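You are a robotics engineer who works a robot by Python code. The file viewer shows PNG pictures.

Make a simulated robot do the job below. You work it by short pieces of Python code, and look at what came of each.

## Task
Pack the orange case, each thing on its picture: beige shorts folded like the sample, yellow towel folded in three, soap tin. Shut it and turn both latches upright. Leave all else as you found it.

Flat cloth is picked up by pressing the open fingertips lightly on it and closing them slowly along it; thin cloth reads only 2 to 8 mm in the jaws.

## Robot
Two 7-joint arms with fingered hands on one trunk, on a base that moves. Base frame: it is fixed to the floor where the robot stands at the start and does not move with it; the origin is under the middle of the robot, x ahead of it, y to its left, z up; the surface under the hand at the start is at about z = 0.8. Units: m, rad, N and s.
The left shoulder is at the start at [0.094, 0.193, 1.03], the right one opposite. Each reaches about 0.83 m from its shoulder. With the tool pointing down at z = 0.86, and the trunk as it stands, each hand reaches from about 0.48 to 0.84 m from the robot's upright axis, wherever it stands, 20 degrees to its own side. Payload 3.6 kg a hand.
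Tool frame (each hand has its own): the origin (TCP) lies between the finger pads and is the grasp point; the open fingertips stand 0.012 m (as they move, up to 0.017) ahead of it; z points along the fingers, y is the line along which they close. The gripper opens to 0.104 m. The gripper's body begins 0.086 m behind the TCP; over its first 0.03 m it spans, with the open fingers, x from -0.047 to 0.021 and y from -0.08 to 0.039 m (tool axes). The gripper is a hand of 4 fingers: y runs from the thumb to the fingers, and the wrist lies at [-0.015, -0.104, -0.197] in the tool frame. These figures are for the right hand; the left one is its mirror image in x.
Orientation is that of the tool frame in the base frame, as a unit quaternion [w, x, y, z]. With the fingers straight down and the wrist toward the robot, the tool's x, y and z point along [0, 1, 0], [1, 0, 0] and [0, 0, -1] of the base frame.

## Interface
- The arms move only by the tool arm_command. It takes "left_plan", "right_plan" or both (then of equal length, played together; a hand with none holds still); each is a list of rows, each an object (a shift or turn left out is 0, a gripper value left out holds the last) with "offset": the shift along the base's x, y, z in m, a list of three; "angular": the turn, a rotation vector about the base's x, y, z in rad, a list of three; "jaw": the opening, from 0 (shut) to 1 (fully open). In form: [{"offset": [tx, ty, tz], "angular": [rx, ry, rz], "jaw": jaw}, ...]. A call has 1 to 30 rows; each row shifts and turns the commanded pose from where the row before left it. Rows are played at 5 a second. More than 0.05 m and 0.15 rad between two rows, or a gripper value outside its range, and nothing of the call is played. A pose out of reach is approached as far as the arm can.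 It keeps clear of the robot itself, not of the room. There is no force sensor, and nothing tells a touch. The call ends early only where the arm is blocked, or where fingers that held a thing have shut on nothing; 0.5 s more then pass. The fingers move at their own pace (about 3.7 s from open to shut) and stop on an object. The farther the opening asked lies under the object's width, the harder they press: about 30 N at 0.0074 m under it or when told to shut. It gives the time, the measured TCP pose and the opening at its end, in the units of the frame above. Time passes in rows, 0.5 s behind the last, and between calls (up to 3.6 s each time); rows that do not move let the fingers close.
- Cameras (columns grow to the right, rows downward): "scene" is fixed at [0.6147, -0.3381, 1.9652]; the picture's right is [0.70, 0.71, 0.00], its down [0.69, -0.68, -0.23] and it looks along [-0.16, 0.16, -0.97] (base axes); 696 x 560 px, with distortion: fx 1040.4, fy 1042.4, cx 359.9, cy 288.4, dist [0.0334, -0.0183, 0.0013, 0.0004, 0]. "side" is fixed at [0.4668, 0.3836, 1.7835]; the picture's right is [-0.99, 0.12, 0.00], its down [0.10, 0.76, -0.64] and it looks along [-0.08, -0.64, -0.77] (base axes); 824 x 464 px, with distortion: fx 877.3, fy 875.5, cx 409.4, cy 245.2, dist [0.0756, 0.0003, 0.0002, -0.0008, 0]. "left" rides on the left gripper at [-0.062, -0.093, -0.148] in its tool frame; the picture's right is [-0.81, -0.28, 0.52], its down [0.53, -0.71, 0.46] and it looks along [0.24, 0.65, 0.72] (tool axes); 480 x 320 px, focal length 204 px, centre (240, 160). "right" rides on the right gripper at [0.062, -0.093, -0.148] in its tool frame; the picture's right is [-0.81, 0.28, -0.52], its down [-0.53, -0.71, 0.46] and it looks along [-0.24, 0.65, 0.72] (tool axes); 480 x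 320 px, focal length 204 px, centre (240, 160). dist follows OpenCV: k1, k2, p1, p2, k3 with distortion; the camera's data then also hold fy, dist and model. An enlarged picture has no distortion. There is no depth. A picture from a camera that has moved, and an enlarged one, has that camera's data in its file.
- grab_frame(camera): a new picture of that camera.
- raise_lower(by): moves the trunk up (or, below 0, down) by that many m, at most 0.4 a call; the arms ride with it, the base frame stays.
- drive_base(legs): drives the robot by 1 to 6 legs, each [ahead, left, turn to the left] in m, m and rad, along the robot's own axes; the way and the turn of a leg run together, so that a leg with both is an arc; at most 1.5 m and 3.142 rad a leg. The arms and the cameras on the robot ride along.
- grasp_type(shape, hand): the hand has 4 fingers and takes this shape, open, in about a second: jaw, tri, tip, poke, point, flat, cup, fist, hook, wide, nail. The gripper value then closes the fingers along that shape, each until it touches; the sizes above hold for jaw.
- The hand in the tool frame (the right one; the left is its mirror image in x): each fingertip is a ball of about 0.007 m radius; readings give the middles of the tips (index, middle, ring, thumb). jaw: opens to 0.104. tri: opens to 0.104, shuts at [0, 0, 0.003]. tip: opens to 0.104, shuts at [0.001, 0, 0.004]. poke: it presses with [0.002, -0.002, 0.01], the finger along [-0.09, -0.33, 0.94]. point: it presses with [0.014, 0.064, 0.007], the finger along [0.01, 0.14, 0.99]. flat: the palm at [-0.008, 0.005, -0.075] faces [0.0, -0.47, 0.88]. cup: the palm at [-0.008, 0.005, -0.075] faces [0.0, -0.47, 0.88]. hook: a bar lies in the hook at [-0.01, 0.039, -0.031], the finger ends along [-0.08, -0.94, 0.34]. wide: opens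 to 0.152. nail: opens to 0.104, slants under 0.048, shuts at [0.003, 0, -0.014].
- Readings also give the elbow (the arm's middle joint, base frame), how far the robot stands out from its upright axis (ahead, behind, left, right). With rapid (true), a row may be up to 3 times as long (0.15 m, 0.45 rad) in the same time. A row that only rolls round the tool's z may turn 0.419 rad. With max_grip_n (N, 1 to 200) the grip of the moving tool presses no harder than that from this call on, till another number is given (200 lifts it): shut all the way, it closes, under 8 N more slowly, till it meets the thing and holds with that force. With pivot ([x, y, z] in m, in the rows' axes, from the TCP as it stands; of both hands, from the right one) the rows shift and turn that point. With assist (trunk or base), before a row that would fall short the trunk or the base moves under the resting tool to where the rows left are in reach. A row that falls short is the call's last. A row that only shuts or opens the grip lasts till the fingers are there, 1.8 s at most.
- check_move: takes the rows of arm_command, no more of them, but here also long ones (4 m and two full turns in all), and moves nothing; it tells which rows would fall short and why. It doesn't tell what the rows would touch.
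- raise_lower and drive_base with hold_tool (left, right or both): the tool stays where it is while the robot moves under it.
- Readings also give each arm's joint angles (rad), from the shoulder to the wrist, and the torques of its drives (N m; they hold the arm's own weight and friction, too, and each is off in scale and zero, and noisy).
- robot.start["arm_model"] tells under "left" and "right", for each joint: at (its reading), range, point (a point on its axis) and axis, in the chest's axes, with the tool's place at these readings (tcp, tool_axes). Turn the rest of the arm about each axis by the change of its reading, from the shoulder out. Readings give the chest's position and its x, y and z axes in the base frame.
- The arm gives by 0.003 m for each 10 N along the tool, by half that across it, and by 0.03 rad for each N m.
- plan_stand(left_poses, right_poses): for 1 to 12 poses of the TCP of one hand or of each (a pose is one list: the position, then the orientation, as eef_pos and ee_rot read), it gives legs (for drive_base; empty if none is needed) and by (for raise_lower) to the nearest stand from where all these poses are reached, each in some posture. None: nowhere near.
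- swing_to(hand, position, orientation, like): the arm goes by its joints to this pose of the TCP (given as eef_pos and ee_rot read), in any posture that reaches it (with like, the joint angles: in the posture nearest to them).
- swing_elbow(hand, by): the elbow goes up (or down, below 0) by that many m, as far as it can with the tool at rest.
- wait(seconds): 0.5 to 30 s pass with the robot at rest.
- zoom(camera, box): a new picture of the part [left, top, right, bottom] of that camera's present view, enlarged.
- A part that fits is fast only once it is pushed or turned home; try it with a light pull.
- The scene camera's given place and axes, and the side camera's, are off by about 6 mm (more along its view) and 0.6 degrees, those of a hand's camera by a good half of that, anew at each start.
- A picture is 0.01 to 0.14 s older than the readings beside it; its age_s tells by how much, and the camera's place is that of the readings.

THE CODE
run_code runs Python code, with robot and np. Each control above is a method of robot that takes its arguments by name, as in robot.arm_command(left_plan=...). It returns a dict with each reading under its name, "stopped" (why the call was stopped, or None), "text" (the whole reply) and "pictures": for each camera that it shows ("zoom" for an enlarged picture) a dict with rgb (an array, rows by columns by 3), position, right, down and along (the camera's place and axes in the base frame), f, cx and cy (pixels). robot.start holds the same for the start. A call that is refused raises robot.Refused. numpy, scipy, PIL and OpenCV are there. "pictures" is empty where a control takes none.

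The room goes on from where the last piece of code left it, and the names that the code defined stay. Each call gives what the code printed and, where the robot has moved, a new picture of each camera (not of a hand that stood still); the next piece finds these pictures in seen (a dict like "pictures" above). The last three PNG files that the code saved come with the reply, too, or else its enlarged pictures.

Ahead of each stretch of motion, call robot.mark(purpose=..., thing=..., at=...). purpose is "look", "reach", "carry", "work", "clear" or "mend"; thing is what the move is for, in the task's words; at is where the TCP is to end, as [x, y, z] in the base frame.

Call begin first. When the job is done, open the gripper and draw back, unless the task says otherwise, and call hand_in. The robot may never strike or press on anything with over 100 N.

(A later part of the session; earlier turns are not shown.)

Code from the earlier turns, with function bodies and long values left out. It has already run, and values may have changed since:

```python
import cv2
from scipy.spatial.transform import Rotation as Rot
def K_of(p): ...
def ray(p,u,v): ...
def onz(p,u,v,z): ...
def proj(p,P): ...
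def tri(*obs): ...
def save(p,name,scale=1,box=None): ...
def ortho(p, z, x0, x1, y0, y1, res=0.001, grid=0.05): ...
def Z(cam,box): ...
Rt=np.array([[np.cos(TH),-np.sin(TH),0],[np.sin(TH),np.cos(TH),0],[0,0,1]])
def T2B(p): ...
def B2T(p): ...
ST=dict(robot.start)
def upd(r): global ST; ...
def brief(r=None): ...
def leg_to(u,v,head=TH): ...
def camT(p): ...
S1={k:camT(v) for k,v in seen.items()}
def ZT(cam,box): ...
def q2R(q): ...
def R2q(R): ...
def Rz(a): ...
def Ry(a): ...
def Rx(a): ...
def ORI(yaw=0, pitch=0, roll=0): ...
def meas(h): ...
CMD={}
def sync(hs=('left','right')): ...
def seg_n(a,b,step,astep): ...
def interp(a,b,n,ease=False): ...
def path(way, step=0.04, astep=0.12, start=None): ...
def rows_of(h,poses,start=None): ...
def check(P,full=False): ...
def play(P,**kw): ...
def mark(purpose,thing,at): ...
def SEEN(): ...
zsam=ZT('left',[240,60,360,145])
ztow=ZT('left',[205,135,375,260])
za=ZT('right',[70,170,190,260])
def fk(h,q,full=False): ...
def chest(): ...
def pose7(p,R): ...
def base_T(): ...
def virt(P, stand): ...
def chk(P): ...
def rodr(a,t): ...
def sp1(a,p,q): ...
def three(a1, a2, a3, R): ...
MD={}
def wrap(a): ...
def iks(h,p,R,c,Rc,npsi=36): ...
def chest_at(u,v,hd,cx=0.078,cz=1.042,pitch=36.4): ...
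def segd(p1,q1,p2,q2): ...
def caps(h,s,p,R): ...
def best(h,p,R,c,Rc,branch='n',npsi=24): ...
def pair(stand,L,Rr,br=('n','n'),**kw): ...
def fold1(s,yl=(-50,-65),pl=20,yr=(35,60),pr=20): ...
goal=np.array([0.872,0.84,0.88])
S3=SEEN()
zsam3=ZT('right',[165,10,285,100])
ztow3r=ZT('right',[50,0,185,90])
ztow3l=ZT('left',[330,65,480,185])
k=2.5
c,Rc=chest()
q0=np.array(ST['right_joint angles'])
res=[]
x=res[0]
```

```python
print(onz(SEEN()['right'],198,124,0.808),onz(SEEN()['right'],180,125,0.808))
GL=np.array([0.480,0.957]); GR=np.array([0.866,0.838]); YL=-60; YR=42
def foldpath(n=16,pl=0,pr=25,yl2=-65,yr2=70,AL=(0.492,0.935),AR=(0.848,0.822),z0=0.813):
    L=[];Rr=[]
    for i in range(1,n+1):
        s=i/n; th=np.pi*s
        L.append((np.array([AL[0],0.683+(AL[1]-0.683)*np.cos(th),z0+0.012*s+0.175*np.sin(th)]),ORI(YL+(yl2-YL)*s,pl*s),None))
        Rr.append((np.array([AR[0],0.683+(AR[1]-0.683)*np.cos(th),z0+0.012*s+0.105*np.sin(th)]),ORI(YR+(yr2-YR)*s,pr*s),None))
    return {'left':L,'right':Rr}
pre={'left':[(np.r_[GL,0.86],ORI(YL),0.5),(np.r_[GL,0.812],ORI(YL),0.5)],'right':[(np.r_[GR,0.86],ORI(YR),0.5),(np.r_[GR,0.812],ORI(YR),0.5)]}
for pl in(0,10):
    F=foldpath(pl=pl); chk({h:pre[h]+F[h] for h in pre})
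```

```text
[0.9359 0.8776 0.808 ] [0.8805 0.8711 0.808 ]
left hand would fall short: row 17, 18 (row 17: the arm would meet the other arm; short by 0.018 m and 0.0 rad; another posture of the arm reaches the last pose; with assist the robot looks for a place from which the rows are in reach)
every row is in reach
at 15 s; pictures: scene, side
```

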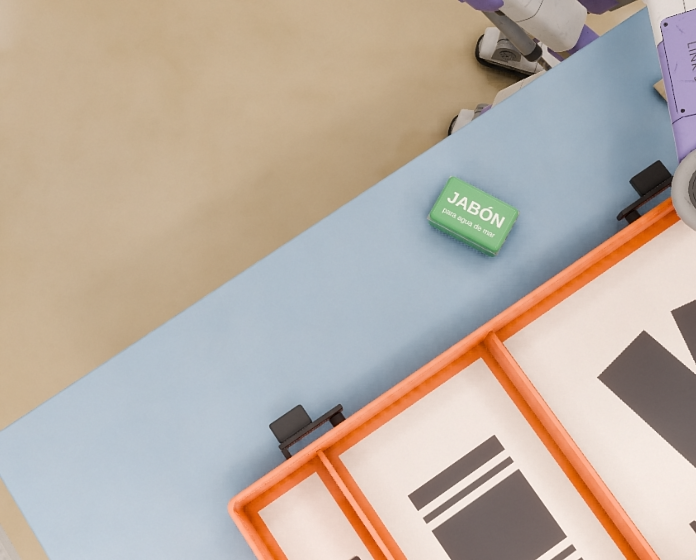

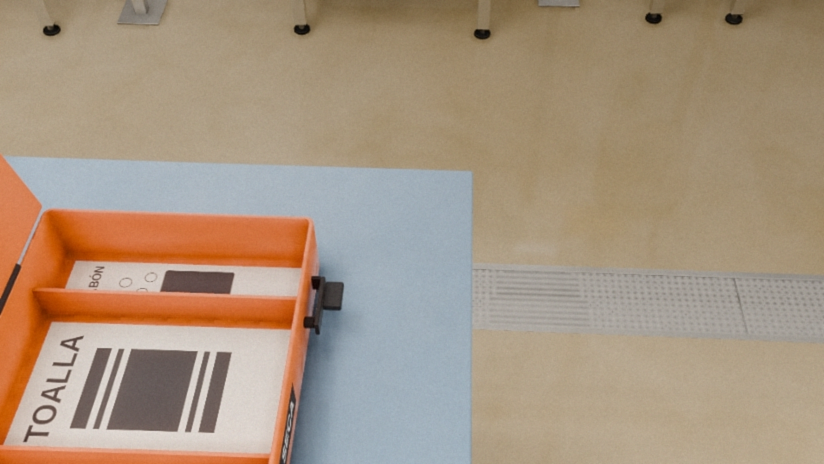

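```python
GR=np.array([0.880,0.841])
P=path([{'left':(np.r_[GL,0.87],ORI(YL),0.52),'right':(np.r_[GR,0.87],ORI(YR),0.52),'astep':0.145},{'left':(np.r_[GL,0.832],None),'right':(np.r_[GR,0.832],None),'step':0.02}])
r=check(P)
if 'every row is in reach' in r['text']:
    mark('reach','beige shorts',np.r_[GL,0.815]); r=play(P); brief()
    print(ST['left_fingertips'],ST['right_fingertips'],ST['left_joint torques'],ST['right_joint torques'])
```

```text
every row is in reach
left fingertips at the last pose, as now bent (base frame): [[0.657, 0.799, 0.829], [0.674, 0.804, 0.828], [0.69, 0.809, 0.832], [0.623, 0.911, 0.83]]
right fingertips at the last pose, as now bent (base frame): [[1.063, 0.705, 0.828], [1.073, 0.691, 0.827], [1.081, 0.677, 0.831], [0.966, 0.639, 0.829]]
STOP t: 17.3
left_eef_pos: [0.4751, 1.0442, 1.0805]
left_ee_rot: [0.023, 0.244, 0.966, 0.086]
left_grip_width: 0.0528
left_shape: jaw
left_fingertips: [[-0.0055, 0.0345, 0.0037], [0.0109, 0.0351, 0.0042], [0.0271, 0.0355, 0.0003], [0.0, -0.0327, 0.0033]]
left_joint angles: [2.697, 1.309, -1.337, 1.965, 1.164, -1.852, 1.033]
left_joint torques: [8.46, -4.46, 4.99, -1.08, -0.73, 0.45, 0.06]
left_elbow: [0.168, 0.982, 1.087]
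right_eef_pos: [0.8407, 0.4748, 0.9641]
right_ee_rot: [0.068, 0.498, 0.857, 0.115]
right_grip_width: 0.0528
right_shape: jaw
right_fingertips: [[0.006, 0.0346, 0.0046], [-0.0113, 0.0346, 0.0039], [-0.0268, 0.0349, -0.0003], [0.0004, -0.0328, 0.0026]]
right_joint angles: [1.641, 1.127, -0.532, 2.143, 0.997, -1.461, 0.709]
right_joint torques: [10.23, 4.75, 6.93, 0.31, -0.44, 0.55, 0.12]
right_elbow: [0.642, 0.153, 0.972]
left joints allow a turn about the tool's z of: [2.269, -0.349]
right joints allow a turn about the tool's z of: [2.269, -3.491]
trunk travel left (down, up): [-0.258, 0.279]
robot x, y, heading: [0.2246, 0.4611, 0.471]
stands out: [0.61, 0.29, 0.55, 0.55]
chest position: [0.2922, 0.4997, 1.0418]
chest axes: [[0.7174, 0.3659, -0.5929], [-0.4543, 0.8908, 0.0], [0.5282, 0.2693, 0.8053]]
stopped in row 2 (right hand): the arm was blocked; the commanded pose is now the measured one
{'left': (array([-0.1993,  0.1553,  0.2485]), 2.306), 'right': (array([-0.1377, -0.2235,  0.1321]), 0.27)}
stopped stopped in row 2 (right hand): the arm was blocked; the commanded pose is now the measured one t 17.3 base [0.2246, 0.4611, 0.471] trunk [-0.258, 0.279]
left T [0.2807 1.1123 1.0805] q [0.023, 0.244, 0.966, 0.086] w 0.0528 j [2.697, 1.309, -1.337, 1.965, 1.164, -1.852, 1.033]
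right T [0.7423 0.6175 0.9641] q [0.068, 0.498, 0.857, 0.115] w 0.0528 j [1.641, 1.127, -0.532, 2.143, 0.997, -1.461, 0.709]
[[-0.0055, 0.0345, 0.0037], [0.0109, 0.0351, 0.0042], [0.0271, 0.0355, 0.0003], [0.0, -0.0327, 0.0033]] [[0.006, 0.0346, 0.0046], [-0.0113, 0.0346, 0.0039], [-0.0268, 0.0349, -0.0003], [0.0004, -0.0328, 0.0026]] [8.46, -4.46, 4.99, -1.08, -0.73, 0.45, 0.06] [10.23, 4.75, 6.93, 0.31, -0.44, 0.55, 0.12]
at 17 s; pictures: scene, right, left, side
```

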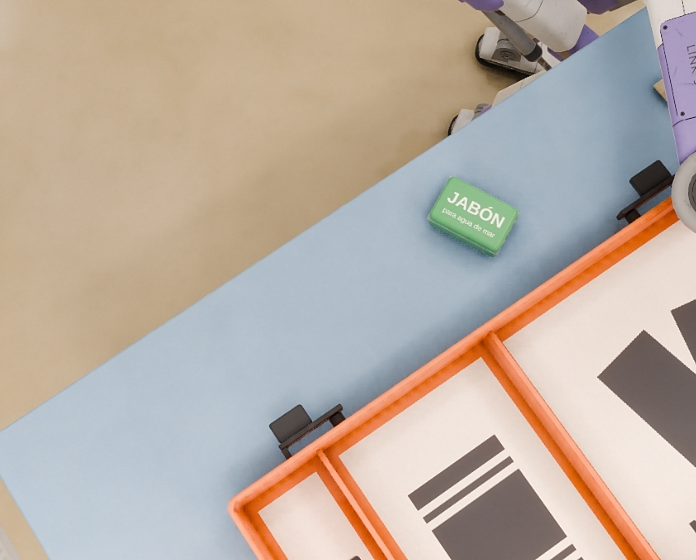

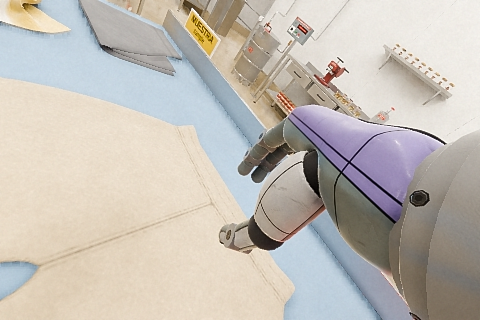

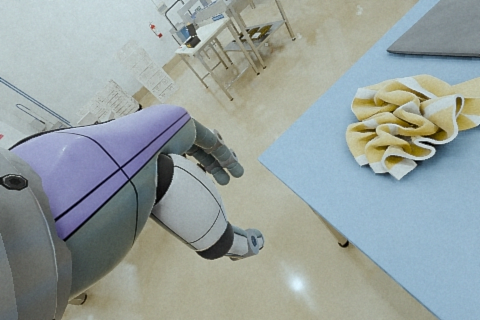

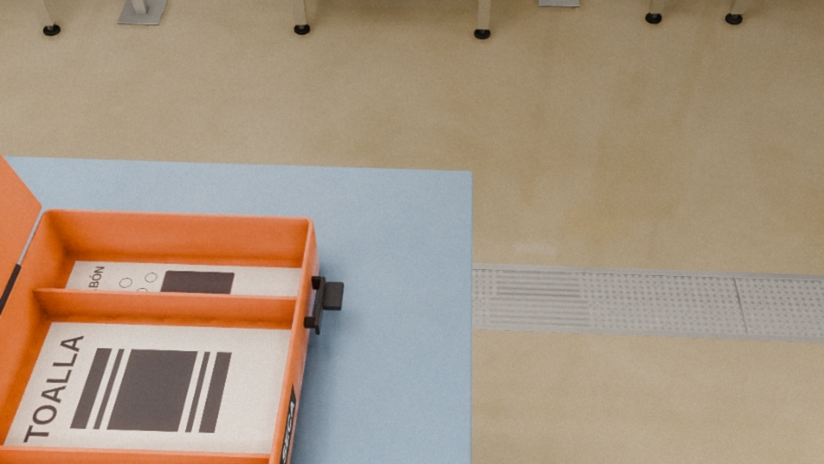

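```python
S4=SEEN()
a=cv2.cvtColor(S1['scene']['rgb'],cv2.COLOR_RGB2GRAY).astype(np.float32); b=cv2.cvtColor(S4['scene']['rgb'],cv2.COLOR_RGB2GRAY).astype(np.float32)
for nm,(x0,y0,x1,y1) in {'case right':(220,380,400,560),'case mid':(440,280,680,480),'soap':(400,150,540,280)}.items():
    print(nm,cv2.phaseCorrelate(a[y0:y1,x0:x1].copy(),b[y0:y1,x0:x1].copy()))
zz=ZT('scene',[580,60,696,260]); save(zz,'a.png')
def jac(h,q):
    P,R,pts,axs=fk(h,q,True); return np.vstack([np.cross(axs,P-pts).T,axs.T]),P,R,pts
def simik(h,q,poses,c,Rc,k=0.0,sub=4,mode='c',Wt=None):
    q=np.array(q,float); rg=MD[h]['rg']; mid=rg.mean(1); half=(rg[:,1]-rg[:,0])/2; out=[]
    P,R=fk(h,q); prev=(c+Rc@P,Rc@R)
    for p,Rg,*_ in poses:
        for pp,RR in interp(prev,(p,Rg),sub):
            for it in range(3):
                J,P,R,pts=jac(h,q); e=np.r_[Rc.T@(pp-c)-P,Rot.from_matrix(Rc.T@RR@R.T).as_rotvec()]
                Ji=J.T@np.linalg.inv(J@J.T+1e-5*np.eye(6)); dq=Ji@e
                if it==0:
                    x=(q-mid)/half; g=-x if mode=='c' else -x**3
                    dq+=(np.eye(7)-Ji@J)@g*k/sub
                q=q+dq
        prev=(p,Rg); out.append((q.copy(),c+Rc@jac(h,q)[3][3]))
    return out
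c1,Rc1=chest_at(-0.0258,0.694,0.2)
qs={'left':[2.704,0.262,-1.395,1.777,1.457,-1.733,1.492],'right':[1.517,2.321,-0.496,2.065,2.187,-1.126,0.068]}
tg={'left':(np.array([0.46,1.10,1.08]),ORI(35,10)),'right':(np.array([0.46,0.58,1.06]),ORI(10,0))}
print('true L [2.712, 1.312, -1.36, 1.963, 1.169, -1.845, 1.035] R [0.267, 2.449, 0.894, 2.009, 1.911, -1.058, 0.951]')
for mode,k in(('c',0),('c',0.02),('c',0.05),('c',0.1),('q',0.05),('q',0.2)):
    for h in qs:
        P_,R_=fk(h,qs[h]); ps=interp((c1+Rc1@P_,Rc1@R_),tg[h],12)
        print(mode,k,h,simik(h,qs[h],ps,c1,Rc1,k,mode=mode)[-1][0])
```

```text
case right ((-0.04893099976523274, -0.10095765578394378), 0.9931790620309335)
case mid ((-0.0373191357752205, -0.2504057687623771), 1.0276842379570008)
soap ((-0.03178161628713383, 0.5085525686784962), 0.9765285914817464)
true L [2.712, 1.312, -1.36, 1.963, 1.169, -1.845, 1.035] R [0.267, 2.449, 0.894, 2.009, 1.911, -1.058, 0.951]
c 0 left [ 2.7793  1.3184 -1.4322  1.9631  1.1811 -1.8319  1.0363]
c 0 right [ 0.5502  2.7582  0.463   2.0089  2.3414 -0.6936  0.66  ]
c 0.02 left [ 2.6779  1.3133 -1.3146  1.9631  1.1614 -1.8577  1.025 ]
c 0.02 right [ 0.5264  2.7166  0.506   2.0089  2.2739 -0.7309  0.7117]
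c 0.05 left [ 2.5453  1.3013 -1.1592  1.9631  1.133  -1.8934  1.0081]
c 0.05 right [ 0.4934  2.6664  0.562   2.0089  2.1979 -0.7801  0.768 ]
c 0.1 left [ 2.3714  1.2736 -0.9505  1.9631  1.0876 -1.9471  0.9798]
c 0.1 right [ 0.4496  2.6098  0.6321  2.0089  2.118  -0.8411  0.824 ]
q 0.05 left [ 2.6909  1.3141 -1.3297  1.9631  1.164  -1.8543  1.0265]
q 0.05 right [ 0.488   2.6588  0.5709  2.0089  2.1868 -0.7879  0.7759]
q 0.2 left [ 2.5435  1.301  -1.157   1.9631  1.1326 -1.8939  1.0078]
q 0.2 right [ 0.3567  2.5174  0.7694  2.009   1.9969 -0.9556  0.9013]
at 17 s; pictures: a.png
```

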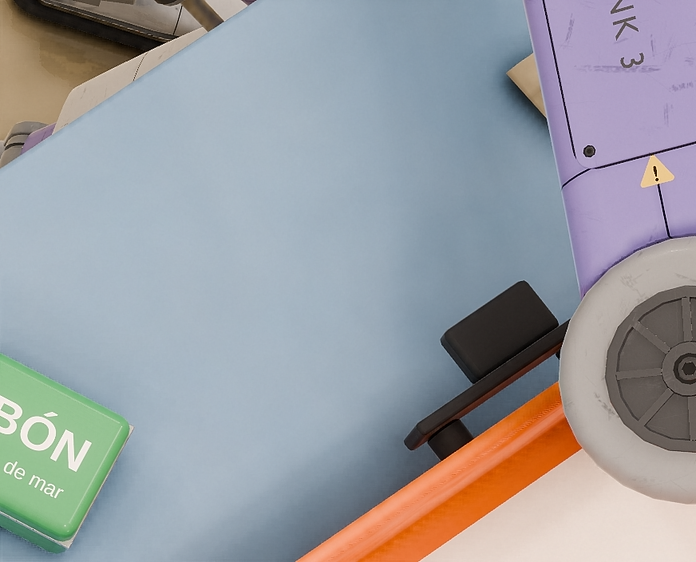

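```python
c,Rc=chest()
def case_clear(S,E,W):
    # clearance of the arm from the case's box (u .565-.94, v -0.335-.365, z<0.9) and the table
    def d(p,r):
        lo=np.array([0.53,-0.335,0.8]);hi=np.array([0.94,0.365,0.9]); dd=np.linalg.norm(np.maximum(np.maximum(lo-p,p-hi),0))-r
        return min(dd,(p[2]-0.8-r) if p[0]>0.3 else 1)
    return min([d(S+(E-S)*t,0.055) for t in np.linspace(0,1,6)]+[d(E,0.072)]+[d(E+(W-E)*t,0.06) for t in np.linspace(0,0.8,6)]+[d(W,0.05)])
def simrep(h,q,poses,c,Rc,k=0.05,every=3):
    out=simik(h,q,poses,c,Rc,k,sub=2,mode='q'); rg=MD[h]['rg']; mc=1;mm=9
    for i,(qq,E) in enumerate(out):
        pts=c+(Rc@fk(h,qq,True)[2].T).T; cl=case_clear(pts[1],pts[3],pts[5]); mg=np.minimum(qq-rg[:,0],rg[:,1]-qq).min(); mc=min(mc,cl);mm=min(mm,mg)
        if every and (i%every==0 or i==len(out)-1): print(h[0],i,'E',E.round(3),'W',pts[5].round(3),'clear %.3f mg %.2f'%(cl,mg),qq.round(2))
    print(h,'min clear %.3f min margin %.2f'%(mc,mm)); return out
so=sorted([s for s in iks('right',*meas('right'),c,Rc,72) if s['q'][1]<1.57 and s['q'][5]<0 and s['q'][0]>1.5 and s['q'][2]<0],key=lambda s:s['E'][2])
for s in so: print(s['q'],s['E'],round(s['mg'],2))
P=path([{'left':(np.r_[GL,0.87],ORI(YL),0.52),'right':(np.r_[GR,0.87],ORI(YR),0.52),'astep':0.145},{'left':(np.r_[GL,0.812],None),'right':(np.r_[GR,0.812],None),'step':0.02}])
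F=foldpath(pl=10,pr=8,yr2=45,AR=(0.862,0.824))
s=min(so,key=lambda s:abs(s['E'][2]-1.08))
o=simrep('right',s['q'],P['right']+F['right'],c,Rc)
o=simrep('left',ST['left_joint angles'],P['left']+F['left'],c,Rc)
```

```text
[ 1.5254  1.0103 -0.3503  2.143   0.9351 -1.5748  0.6294] [0.6063 0.2873 0.9416] 0.37
[ 1.5824  1.0784 -0.4462  2.143   0.9708 -1.5103  0.6752] [0.6055 0.274  0.9587] 0.37
[ 1.663   1.143  -0.5649  2.143   1.0037 -1.4444  0.7189] [0.6039 0.2622 0.9769] 0.37
[ 1.777   1.2023 -0.7165  2.143   1.0339 -1.377   0.7609] [0.6015 0.2519 0.9958] 0.37
[ 1.937   1.2531 -0.9137  2.143   1.0617 -1.3085  0.8014] [0.5984 0.2432 1.0154] 0.37
[ 2.1538  1.2907 -1.1675  2.143   1.0872 -1.239   0.8408] [0.5945 0.2362 1.0355] 0.37
[ 2.4219  1.3091 -1.4725  2.143   1.1103 -1.1686  0.8793] [0.5899 0.2308 1.0561] 0.37
[ 2.7053  1.3045 -1.7927  2.143   1.1312 -1.0974  0.9173] [0.5846 0.2272 1.0768] 0.26
[ 2.9558  1.2779 -2.08    2.143   1.1497 -1.0256  0.9551] [0.5787 0.2254 1.0976] 0.01
r 0 E [0.593 0.242 1.08 ] W [0.645 0.523 1.123] clear 0.108 mg 0.30 [ 2.66  1.25 -1.78  2.09  1.13 -1.09  0.92]
r 3 E [0.616 0.289 1.083] W [0.678 0.57  1.113] clear 0.110 mg 0.41 [ 2.55  1.09 -1.74  1.89  1.14 -1.06  0.89]
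r 6 E [0.631 0.34  1.08 ] W [0.712 0.617 1.102] clear 0.106 mg 0.50 [ 2.46  0.93 -1.7   1.67  1.18 -1.03  0.81]
r 9 E [0.638 0.396 1.072] W [0.745 0.665 1.091] clear 0.102 mg 0.58 [ 2.39  0.75 -1.66  1.39  1.24 -1.01  0.69]
r 12 E [0.634 0.463 1.059] W [0.779 0.712 1.079] clear 0.111 mg 0.65 [ 2.31  0.54 -1.61  1.04  1.33 -1.    0.5 ]
r 15 E [0.595 0.563 1.046] W [0.809 0.757 1.065] clear 0.140 mg 0.35 [ 2.25  0.2  -1.51  0.38  1.45 -1.    0.12]
r 18 E [0.575 0.592 1.02 ] W [0.812 0.759 1.009] clear 0.143 mg 0.12 [ 2.16  0.09 -1.45  0.15  1.46 -0.9  -0.02]
r 21 E [0.51  0.65  1.084] W [0.792 0.715 1.068] clear 0.175 mg -0.58 [ 2.36 -0.19 -1.25 -0.55  1.56 -0.94 -0.53]
r 24 E [0.5   0.644 1.127] W [0.789 0.648 1.106] clear 0.175 mg -0.85 [ 2.5  -0.2  -1.18 -0.81  1.62 -1.01 -0.79]
r 27 E [0.507 0.624 1.157] W [0.786 0.562 1.111] clear 0.175 mg -1.07 [ 2.59 -0.14 -1.13 -1.04  1.68 -1.05 -1.1 ]
r 30 E [0.53  0.598 1.166] W [0.783 0.486 1.082] clear 0.168 mg -1.21 [ 2.61 -0.03 -1.08 -1.18  1.76 -1.08 -1.39]
r 33 E [0.557 0.577 1.151] W [0.781 0.443 1.027] clear 0.099 mg -1.27 [ 2.55  0.07 -1.01 -1.24  1.87 -1.06 -1.62]
r 34 E [0.563 0.574 1.142] W [0.78  0.439 1.006] clear 0.079 mg -1.28 [ 2.52  0.09 -0.98 -1.24  1.91 -1.04 -1.68]
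right min clear 0.079 min margin -1.28
l 0 E [-0.017  0.995  1.08 ] W [0.221 0.986 1.244] clear 0.514 mg 0.25 [ 2.66  1.34 -1.32  2.    1.22 -1.76  0.95]
l 3 E [-0.027  0.994  1.064] W [0.224 0.997 1.209] clear 0.514 mg 0.44 [ 2.53  1.39 -1.3   2.04  1.37 -1.47  0.65]
l 6 E [-0.017  0.999  1.055] W [0.246 1.018 1.174] clear 0.514 mg 0.52 [ 2.4   1.36 -1.29  1.99  1.57 -1.26  0.25]
l 9 E [0.02  1.011 1.046] W [0.292 1.041 1.14 ] clear 0.514 mg 0.64 [ 2.27  1.25 -1.29  1.87  1.79 -1.19 -0.21]
l 12 E [0.081 1.02  1.031] W [0.358 1.056 1.104] clear 0.230 mg 0.74 [ 2.16  1.05 -1.28  1.68  1.95 -1.27 -0.66]
l 15 E [0.16  1.013 1.013] W [0.441 1.055 1.067] clear 0.188 mg 0.55 [ 2.1   0.8  -1.28  1.42  2.03 -1.46 -1.07]
l 18 E [0.156 1.011 0.986] W [0.441 1.055 1.009] clear 0.141 mg 0.63 [ 1.98  0.8  -1.29  1.43  1.98 -1.38 -1.13]
l 21 E [0.175 1.01  1.021] W [0.451 0.997 1.106] clear 0.202 mg 0.57 [ 2.13  0.75 -1.21  1.57  2.04 -1.44 -0.86]
l 24 E [0.209 0.998 1.051] W [0.45  0.89  1.169] clear 0.248 mg 0.65 [ 2.24  0.63 -1.17  1.78  2.05 -1.36 -0.51]
l 27 E [0.275 0.958 1.076] W [0.449 0.75  1.177] clear 0.232 mg 0.57 [ 2.32  0.38 -1.21  1.94  1.92 -1.17 -0.12]
l 30 E [0.343 0.892 1.075] W [0.448 0.627 1.128] clear 0.203 mg 0.48 [ 2.33  0.08 -1.35  1.99  1.63 -0.97  0.22]
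l 33 E [0.376 0.845 1.027] W [0.448 0.564 1.036] clear 0.155 mg 0.30 [ 2.19 -0.1  -1.54  1.97  1.29 -0.83  0.4 ]
l 34 E [0.376 0.842 1.003] W [0.448 0.562 1.001] clear 0.131 mg 0.29 [ 2.12 -0.11 -1.61  1.96  1.19 -0.79  0.41]
left min clear 0.131 min margin 0.25
at 17 s; pictures: none, as the robot has not moved
```

```python
GR=np.array([0.865,0.838])
P=path([{'left':(np.r_[GL,0.87],ORI(YL),0.52),'right':(np.r_[GR-[0.012,0.01],0.87],ORI(YR),0.52),'astep':0.145},{'left':(np.r_[GL,0.812],None),'right':(np.r_[GR,0.812],None),'step':0.02}])
F=foldpath(pl=8,pr=14,yr2=48,AR=(0.848,0.822))
for zE in(1.05,1.08):
    s=min(so,key=lambda s:abs(s['E'][2]-zE))
    for k in(0.05,0.2): o=simrep('right',s['q'],P['right']+F['right'],c,Rc,k=k,every=3 if k==0.05 else 0)
```

```text
r 0 E [0.598 0.245 1.056] W [0.644 0.523 1.123] clear 0.084 mg 0.42 [ 2.4   1.26 -1.47  2.09  1.1  -1.17  0.88]
r 3 E [0.619 0.288 1.055] W [0.672 0.567 1.113] clear 0.083 mg 0.59 [ 2.34  1.11 -1.46  1.93  1.09 -1.16  0.85]
r 6 E [0.633 0.335 1.05 ] W [0.7   0.612 1.102] clear 0.078 mg 0.68 [ 2.29  0.95 -1.46  1.73  1.1  -1.15  0.8 ]
r 9 E [0.64  0.385 1.045] W [0.728 0.656 1.091] clear 0.074 mg 0.71 [ 2.25  0.79 -1.45  1.5   1.13 -1.14  0.71]
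r 12 E [0.638 0.441 1.039] W [0.757 0.702 1.079] clear 0.086 mg 0.74 [ 2.22  0.62 -1.43  1.21  1.17 -1.12  0.58]
r 15 E [0.621 0.511 1.035] W [0.785 0.747 1.067] clear 0.115 mg 0.76 [ 2.21  0.38 -1.4   0.8   1.23 -1.09  0.37]
r 18 E [0.613 0.529 1.014] W [0.794 0.754 1.024] clear 0.113 mg 0.64 [ 2.14  0.32 -1.38  0.67  1.21 -1.    0.31]
r 21 E [0.631 0.477 1.02 ] W [0.777 0.725 1.049] clear 0.092 mg 0.82 [ 2.15  0.5  -1.38  1.    1.16 -1.06  0.45]
r 24 E [0.641 0.416 1.033] W [0.773 0.667 1.093] clear 0.070 mg 0.78 [ 2.19  0.69 -1.32  1.24  1.18 -1.13  0.46]
r 27 E [0.635 0.337 1.031] W [0.768 0.582 1.107] clear 0.059 mg 0.80 [ 2.17  0.94 -1.26  1.48  1.22 -1.13  0.42]
r 30 E [0.609 0.262 1.021] W [0.765 0.497 1.086] clear 0.049 mg 0.87 [ 2.07  1.2  -1.22  1.65  1.3  -1.02  0.33]
r 33 E [0.579 0.214 1.015] W [0.761 0.439 1.034] clear 0.043 mg 0.79 [ 1.92  1.37 -1.23  1.72  1.35 -0.8   0.23]
r 35 E [0.571 0.204 1.01 ] W [0.759 0.423 0.991] clear 0.036 mg 0.78 [ 1.83  1.41 -1.26  1.73  1.34 -0.63  0.21]
right min clear 0.036 min margin 0.42
right min clear 0.018 min margin 0.42
r 0 E [0.593 0.241 1.08 ] W [0.644 0.523 1.123] clear 0.108 mg 0.30 [ 2.67  1.25 -1.78  2.09  1.13 -1.09  0.92]
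r 3 E [0.614 0.285 1.083] W [0.672 0.567 1.113] clear 0.110 mg 0.41 [ 2.56  1.1  -1.74  1.93  1.14 -1.07  0.9 ]
r 6 E [0.629 0.332 1.08 ] W [0.7   0.612 1.102] clear 0.106 mg 0.50 [ 2.47  0.95 -1.7   1.73  1.17 -1.05  0.85]
r 9 E [0.638 0.382 1.072] W [0.728 0.656 1.091] clear 0.101 mg 0.57 [ 2.4   0.8  -1.66  1.5   1.21 -1.04  0.75]
r 12 E [0.637 0.439 1.062] W [0.757 0.702 1.079] clear 0.106 mg 0.64 [ 2.33  0.62 -1.62  1.21  1.28 -1.03  0.62]
r 15 E [0.621 0.509 1.049] W [0.785 0.747 1.067] clear 0.121 mg 0.70 [ 2.27  0.39 -1.56  0.8   1.36 -1.03  0.39]
r 18 E [0.614 0.528 1.024] W [0.794 0.754 1.024] clear 0.117 mg 0.64 [ 2.18  0.32 -1.53  0.67  1.34 -0.95  0.33]
r 21 E [0.632 0.475 1.036] W [0.777 0.725 1.049] clear 0.102 mg 0.75 [ 2.22  0.5  -1.53  1.    1.26 -1.    0.48]
r 24 E [0.64  0.413 1.051] W [0.773 0.667 1.093] clear 0.086 mg 0.69 [ 2.28  0.7  -1.48  1.24  1.26 -1.06  0.49]
r 27 E [0.633 0.333 1.047] W [0.768 0.582 1.107] clear 0.075 mg 0.70 [ 2.27  0.96 -1.42  1.48  1.28 -1.07  0.44]
r 30 E [0.608 0.26  1.034] W [0.765 0.497 1.086] clear 0.062 mg 0.78 [ 2.19  1.21 -1.38  1.65  1.33 -0.97  0.34]
r 33 E [0.579 0.214 1.022] W [0.761 0.439 1.034] clear 0.050 mg 0.79 [ 2.06  1.38 -1.38  1.72  1.37 -0.77  0.24]
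r 35 E [0.572 0.204 1.016] W [0.759 0.423 0.991] clear 0.037 mg 0.78 [ 1.96  1.42 -1.41  1.73  1.35 -0.61  0.22]
right min clear 0.037 min margin 0.30
right min clear 0.021 min margin 0.36
at 17 s; pictures: none, as the robot has not moved
```

```python
mark('mend','right elbow clear of the case',meas('right')[0])
r=upd(robot.swing_elbow(hand='right',by=0.10)); sync(); print(B2T(ST['right_elbow']),ST['right_joint angles'],r['stopped'])
P=path([{'left':(np.r_[GL,0.87],ORI(YL),0.52),'right':(np.r_[GR-[0.008,0.007],0.87],ORI(YR),0.52),'astep':0.145},{'left':(np.r_[GL,0.828],None),'right':(np.r_[GR,0.828],None),'step':0.02}])
r=check(P)
if 'every row is in reach' in r['text'] and ST['right_elbow'][2]>1.04:
    mark('reach','beige shorts',np.r_[GL,0.815]); r=play(P); brief()
    print(B2T(ST['right_elbow']),ST['left_fingertips'],ST['right_fingertips'],ST['left_joint torques'],ST['right_joint torques'])
```

```text
[0.5866 0.2286 1.07  ] [2.606, 1.307, -1.679, 2.142, 1.126, -1.124, 0.904] None
every row is in reach
left fingertips at the last pose, as now bent (base frame): [[0.649, 0.821, 0.825], [0.665, 0.827, 0.825], [0.681, 0.832, 0.829], [0.632, 0.888, 0.826]]
right fingertips at the last pose, as now bent (base frame): [[1.026, 0.692, 0.824], [1.035, 0.678, 0.824], [1.044, 0.665, 0.828], [0.97, 0.651, 0.825]]
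err {'left': (array([-0.0004, -0.0004,  0.0004]), 0.005), 'right': (array([-0.0011, -0.0013, -0.0009]), 0.003)} w {'left': 0.0531, 'right': 0.0531} t 23.5
["left joints allow a turn about the tool's z of: [1.92, -3.84]", "right joints allow a turn about the tool's z of: [0.698, -0.175]"]
stopped None t 23.5 base [0.2247, 0.4611, 0.471] trunk [-0.258, 0.279]
left T [0.4796 0.9566 0.8284] q [-0.001, 0.985, 0.173, 0.001] w 0.0531 j [2.107, 0.819, -1.428, 1.44, 2.07, -1.335, -1.134]
right T [0.8639 0.8367 0.8271] q [-0.001, 0.488, 0.873, 0.0] w 0.0531 j [2.222, 0.311, -1.651, 0.642, 1.452, -0.915, 0.318]
[0.6127 0.5321 1.032 ] [[-0.0055, 0.0345, 0.0037], [0.0109, 0.0327, 0.0046], [0.0271, 0.0355, 0.0003], [0.0004, -0.0346, 0.0026]] [[0.006, 0.0346, 0.0046], [-0.0117, 0.0338, 0.0038], [-0.0268, 0.0349, -0.0003], [-0.0002, -0.035, 0.0026]] [15.48, 0.46, 6.72, -0.02, 0.57, 0.3, 0.04] [21.39, 0.07, 4.52, -0.45, -0.17, 0.54, 0.15]
at 23 s; pictures: scene, right, left, side
```

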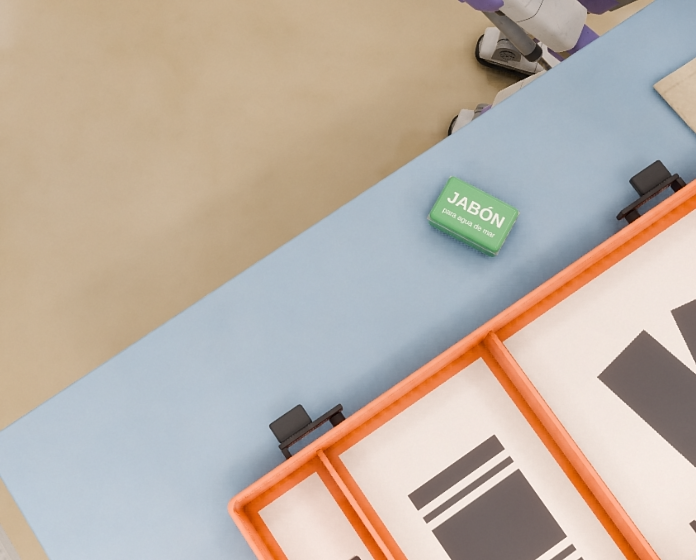

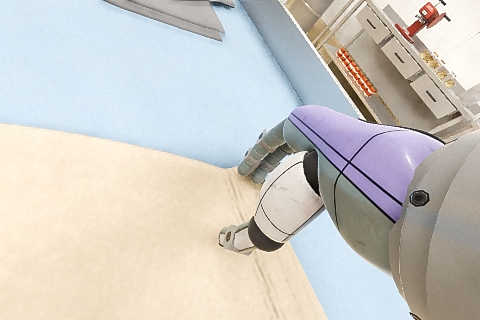

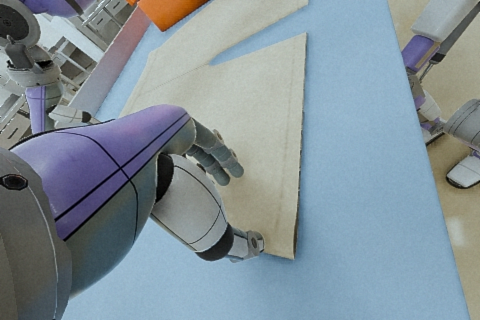

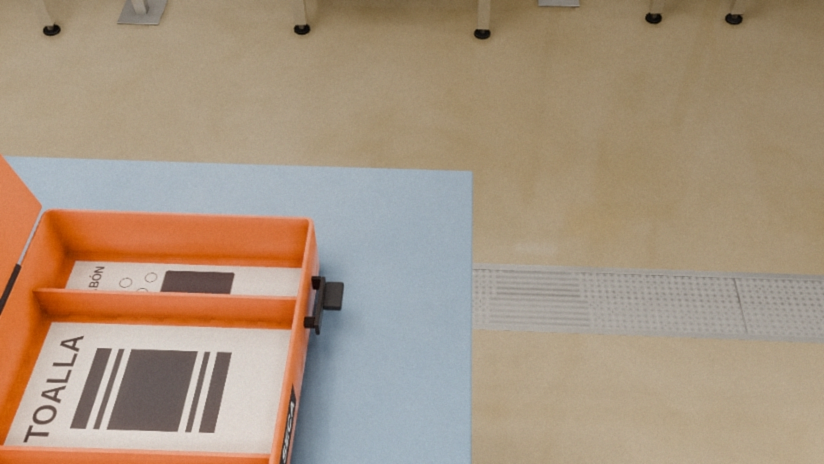

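```python
def tips(h):
    p,R=meas(h); return p+np.array(ST[h+'_fingertips'])@R.T
def overlay(z,pts,name,sc=2,col=(255,0,0)):
    im=cv2.resize(np.ascontiguousarray(z['rgb']),None,fx=sc,fy=sc,interpolation=cv2.INTER_CUBIC)
    for uv in proj(z,pts): cv2.circle(im,(int((uv[0]+0.5)*sc),int((uv[1]+0.5)*sc)),4,col,-1)
    save(im,name)
zl=ZT('left',[180,150,360,280]); t=tips('left'); t2=t.copy(); t2[:,2]=0.803; overlay(zl,np.r_[t,t2],'a.png'); print(t)
zr=ZT('right',[150,130,340,270]); t=tips('right'); t2=t.copy(); t2[:,2]=0.803; overlay(zr,np.r_[t,t2],'b.png'); print(t)
S5=SEEN()
print(tri((S5['left'],306,33),(S3['right'],49,275),(za,300/2.5,362/2.5)), tri((S5['left'],294,259),(S3['right'],38,108)))
```

```text
[[0.4922 0.924  0.8246]
 [0.5055 0.9338 0.8238]
 [0.5209 0.9395 0.8281]
 [0.4625 0.9867 0.8259]]
[[0.8857 0.8642 0.8225]
 [0.8969 0.8505 0.8232]
 [0.9078 0.84   0.8273]
 [0.838  0.8131 0.8245]]
(array([0.4372, 0.7092, 0.802 ]), [0.0017, 0.0019, 0.0016]) (array([0.4384, 0.9964, 0.7978]), [0.0003, 0.0003])
at 23 s; pictures: a.png, b.png
```

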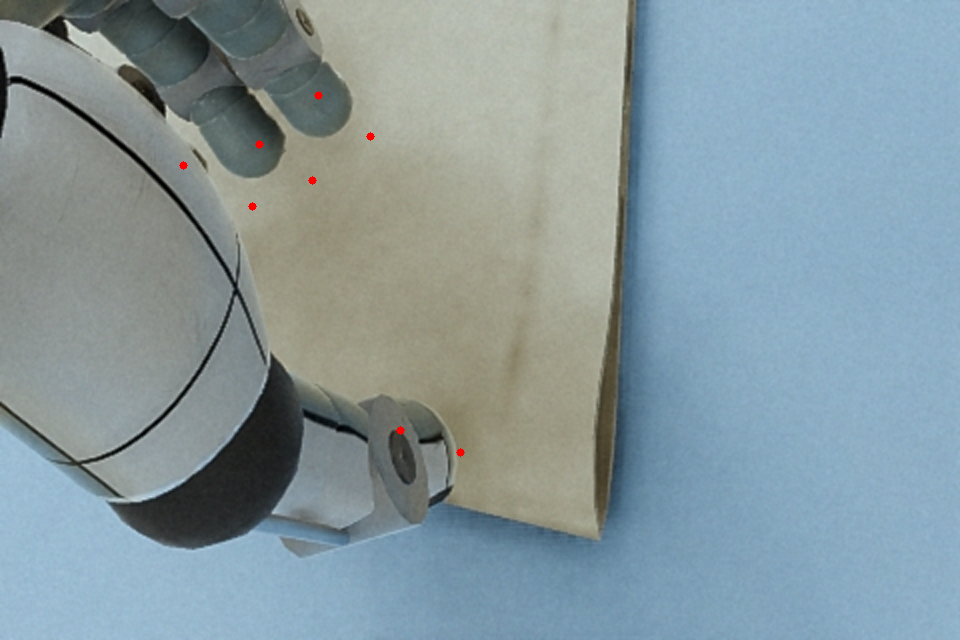

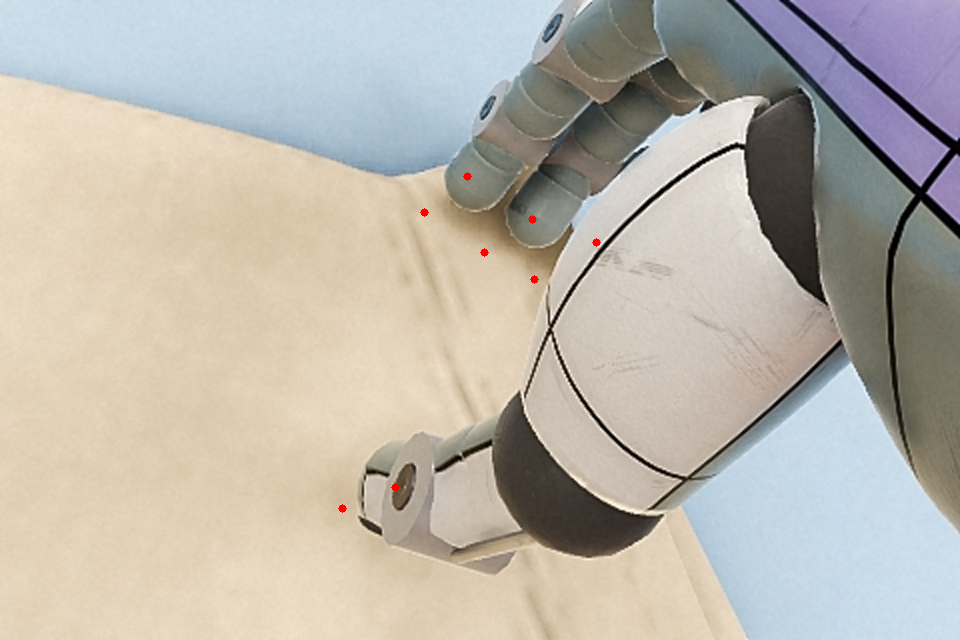

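```python
def tq(): print('tqL',ST['left_joint torques'],'tqR',ST['right_joint torques']); print('tipsL',ST['left_fingertips']); print('tipsR',ST['right_fingertips'])
GL=np.array([0.481,0.954])
P=path([{'left':(np.r_[GL,0.817],None),'right':(np.r_[GR,0.818],None),'step':0.006},{'left':(np.r_[GL,0.811],None),'right':(np.r_[GR,0.812],None),'step':0.003}])
r=play(P); tq(); print(meas('left')[0],meas('right')[0])
```

```text
err {'left': (array([ 0.    , -0.0003,  0.0023]), 0.006), 'right': (array([-0.0005, -0.0006,  0.002 ]), 0.006)} w {'left': 0.0531, 'right': 0.0535} t 24.6
["left joints allow a turn about the tool's z of: [2.094, -4.014]", "right joints allow a turn about the tool's z of: [0.698, -0.175]"]
tqL [13.67, 0.64, 5.73, 0.41, 0.34, 0.12, -0.05] tqR [17.69, -0.02, 3.64, -0.17, -0.01, 0.12, 0.16]
tipsL [[-0.0055, 0.0345, 0.0037], [0.0109, 0.0327, 0.0046], [0.0271, 0.0355, 0.0003], [0.0004, -0.0346, 0.0026]]
tipsR [[0.006, 0.0346, 0.0046], [-0.0117, 0.0338, 0.0038], [-0.0268, 0.0349, -0.0003], [-0.0002, -0.035, 0.0026]]
[0.481  0.9537 0.8133] [0.8645 0.8374 0.814 ]
at 25 s; pictures: scene, right, left, side
```

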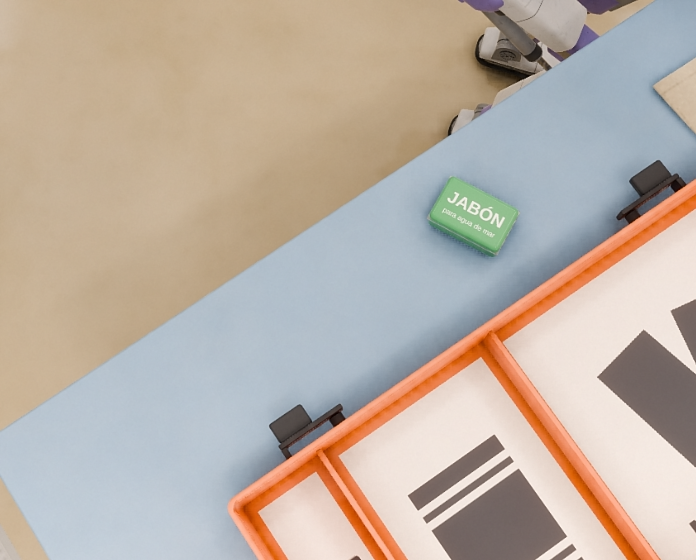

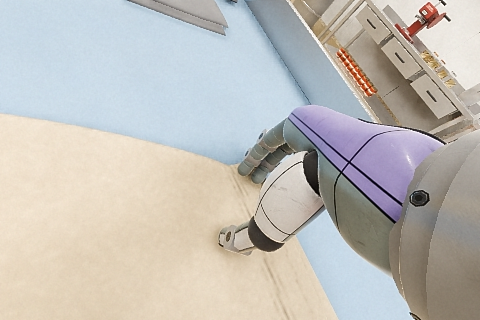

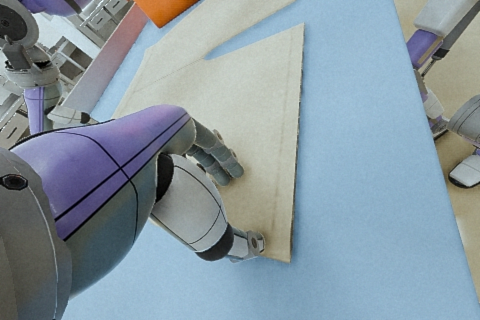

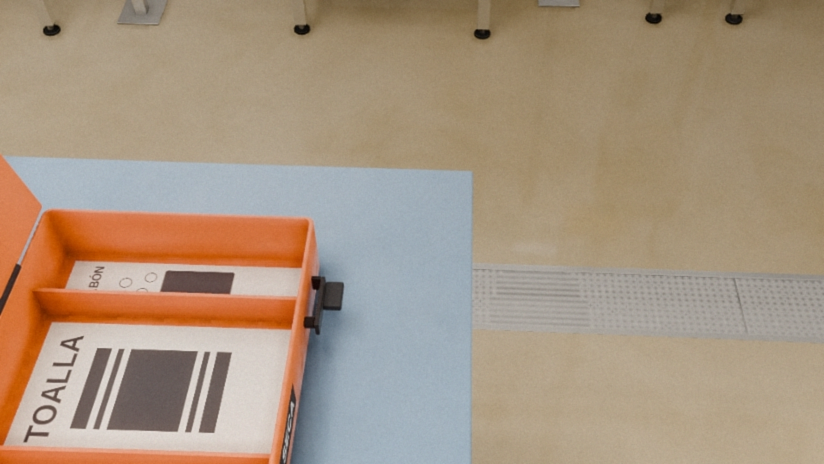

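```python
def pinch(spec,n=10,hold=3):
    # spec: hand -> (shift along tool y, dz)
    P={}
    for h,(sh,dz) in spec.items():
        p,R=CMD[h]; y=R[:,1].copy(); y[2]=0; y/=np.linalg.norm(y)
        P[h]=[(p+y*sh*min(1,i/n)+np.array([0,0,dz*min(1,i/3)]),R,0.0) for i in range(1,n+hold+1)]
    return P
mark('work','beige shorts',[0.49,0.937,0.811])
r=play(pinch({'left':(0.02,0.0),'right':(-0.02,0.0)})); tq(); print(meas('left')[0],meas('right')[0])
zl=ZT('left',[180,120,360,280]); zr=ZT('right',[150,130,340,270])
```

```text
err {'left': (array([ 0.0003, -0.0014,  0.003 ]), 0.006), 'right': (array([-0.0013, -0.0013,  0.0028]), 0.004)} w {'left': 0.0, 'right': 0.0} t 27.6
["left joints allow a turn about the tool's z of: [2.094, -3.665]", "right joints allow a turn about the tool's z of: [0.873, -0.524]"]
tqL [13.34, 0.85, 5.02, 0.5, 0.08, 0.16, 0.0] tqR [17.01, -0.12, 4.5, -0.64, 0.03, 0.1, 0.1]
tipsL [[-0.0068, 0.0027, 0.0042], [0.0114, 0.0043, 0.0039], [0.028, 0.001, 0.0012], [0.0015, -0.0093, 0.0037]]
tipsR [[0.0049, 0.0032, 0.0042], [-0.0072, 0.0042, 0.0044], [-0.0284, -0.0001, 0.0005], [0.0003, -0.0118, 0.0041]]
[0.4913 0.9353 0.814 ] [0.8489 0.8233 0.8148]
at 28 s; pictures: scene, right, left, side, 054_zoom.png, 055_zoom.png
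```

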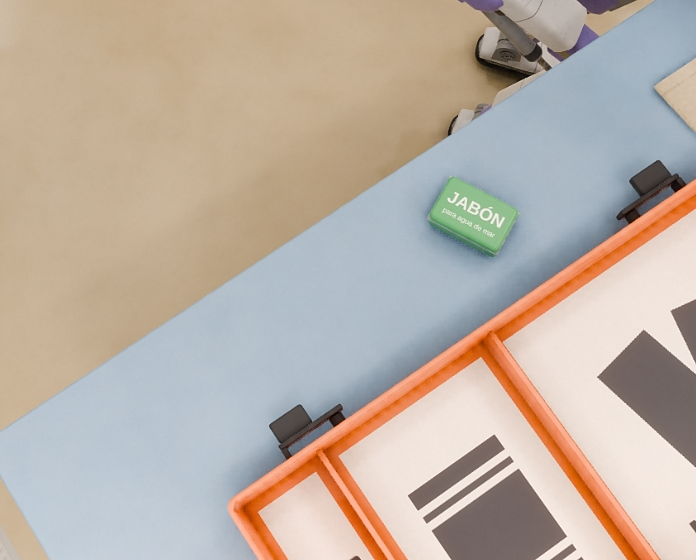

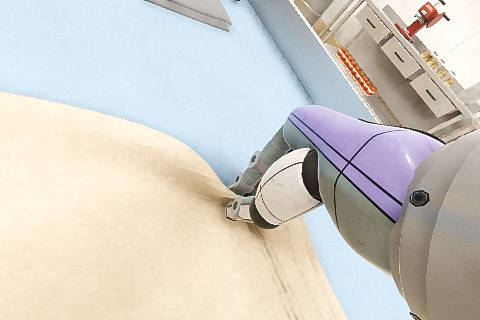

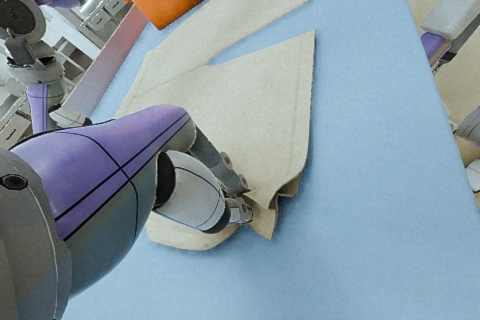

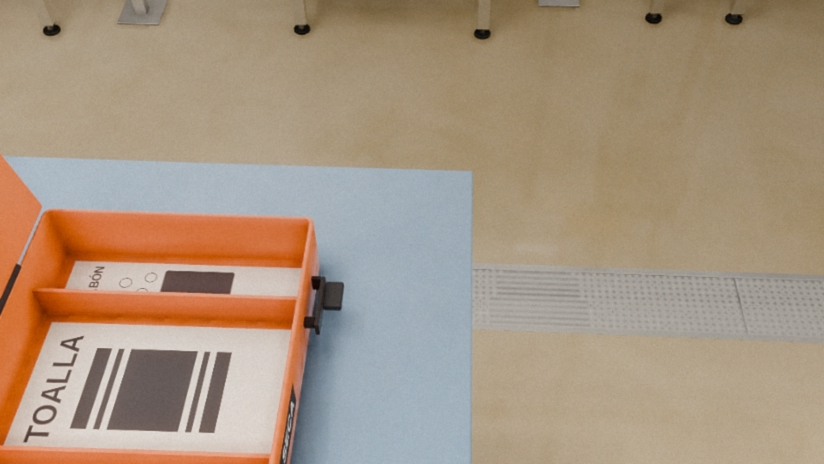

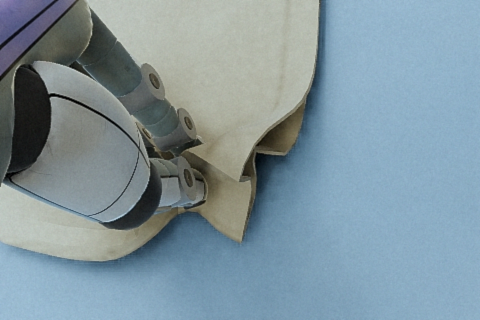

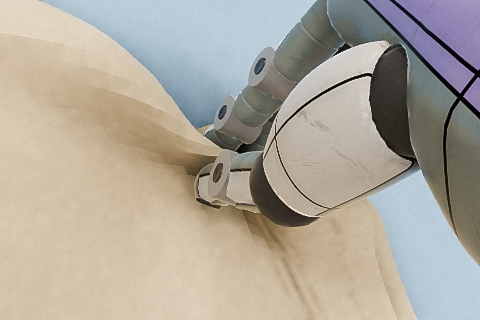

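```python
def foldpath2(n=24):
    L=[];Rr=[]; AL=CMD['left'][0].copy(); AR=CMD['right'][0].copy()
    for i in range(1,n+1):
        s=i/n; th=np.pi*s
        L.append((np.array([AL[0]+0.004*s,0.686+(AL[1]-0.686)*np.cos(th),0.813+0.014*s+0.185*np.sin(th)]),ORI(YL-5*s,8*s),None))
        Rr.append((np.array([AR[0]-0.005*s,0.684+(AR[1]-0.684)*np.cos(th),0.814+0.014*s+0.11*np.sin(th)]),ORI(YR+6*s,14*s),None))
    return {'left':L,'right':Rr}
F=foldpath2(); r=check(F)
mark('work','beige shorts',F['left'][-1][0])
r=play({h:F[h][:5] for h in F}); print(B2T(ST['right_elbow']))
```

```text
every row is in reach
left fingertips at the last pose, as now bent (base frame): [[0.559, 0.334, 0.824], [0.579, 0.339, 0.824], [0.591, 0.346, 0.827], [0.564, 0.347, 0.822]]
right fingertips at the last pose, as now bent (base frame): [[0.927, 0.391, 0.825], [0.936, 0.38, 0.824], [0.945, 0.36, 0.827], [0.918, 0.377, 0.821]]
err {'left': (array([ 0.0003, -0.0003,  0.0012]), 0.001), 'right': (array([-0.0006, -0.0015,  0.0005]), 0.003)} w {'left': 0.0, 'right': 0.0} t 31.8
["left joints allow a turn about the tool's z of: [2.094, -4.014]", "right joints allow a turn about the tool's z of: [1.222, -0.698]"]
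[0.6345 0.4517 1.068 ]
at 32 s; pictures: scene, right, left, side
```

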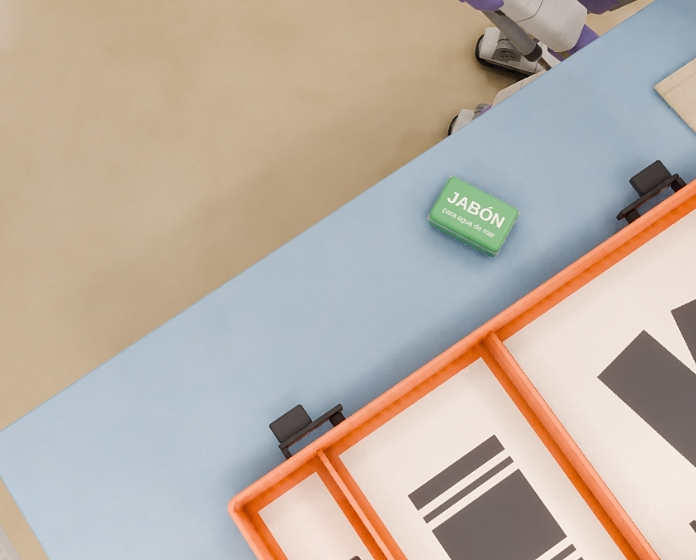

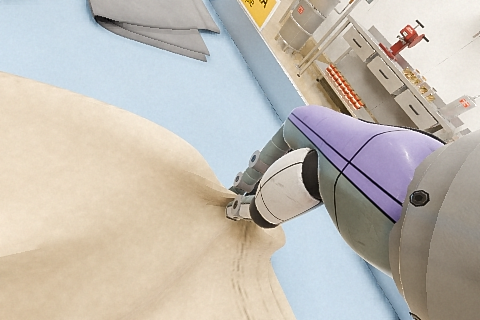

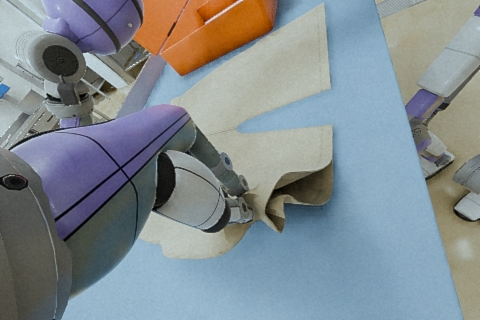

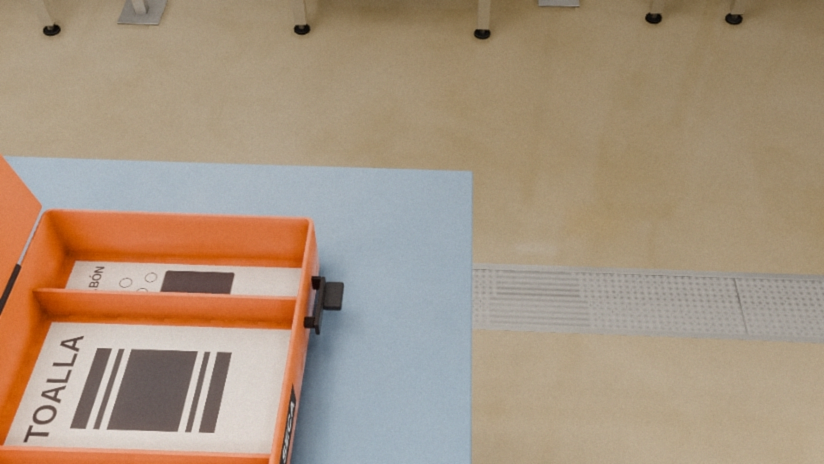

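```python
r=play({h:F[h][5:17] for h in F}); print(B2T(ST['right_elbow']),ST['right_joint angles'],ST['left_joint angles'])
```

```text
err {'left': (array([ 0.0008, -0.0011,  0.001 ]), 0.004), 'right': (array([-0.0007, -0.0011,  0.    ]), 0.006)} w {'left': 0.0, 'right': 0.0} t 37.3
["left joints allow a turn about the tool's z of: [1.571, -0.524]", "right joints allow a turn about the tool's z of: [2.618, -1.571]"]
[0.6011 0.2495 1.057 ] [2.442, 1.239, -1.688, 1.665, 1.405, -0.888, 0.344] [2.573, 0.166, -1.478, 1.957, 1.915, -0.831, 0.07]
at 37 s; pictures: scene, right, left, side
```

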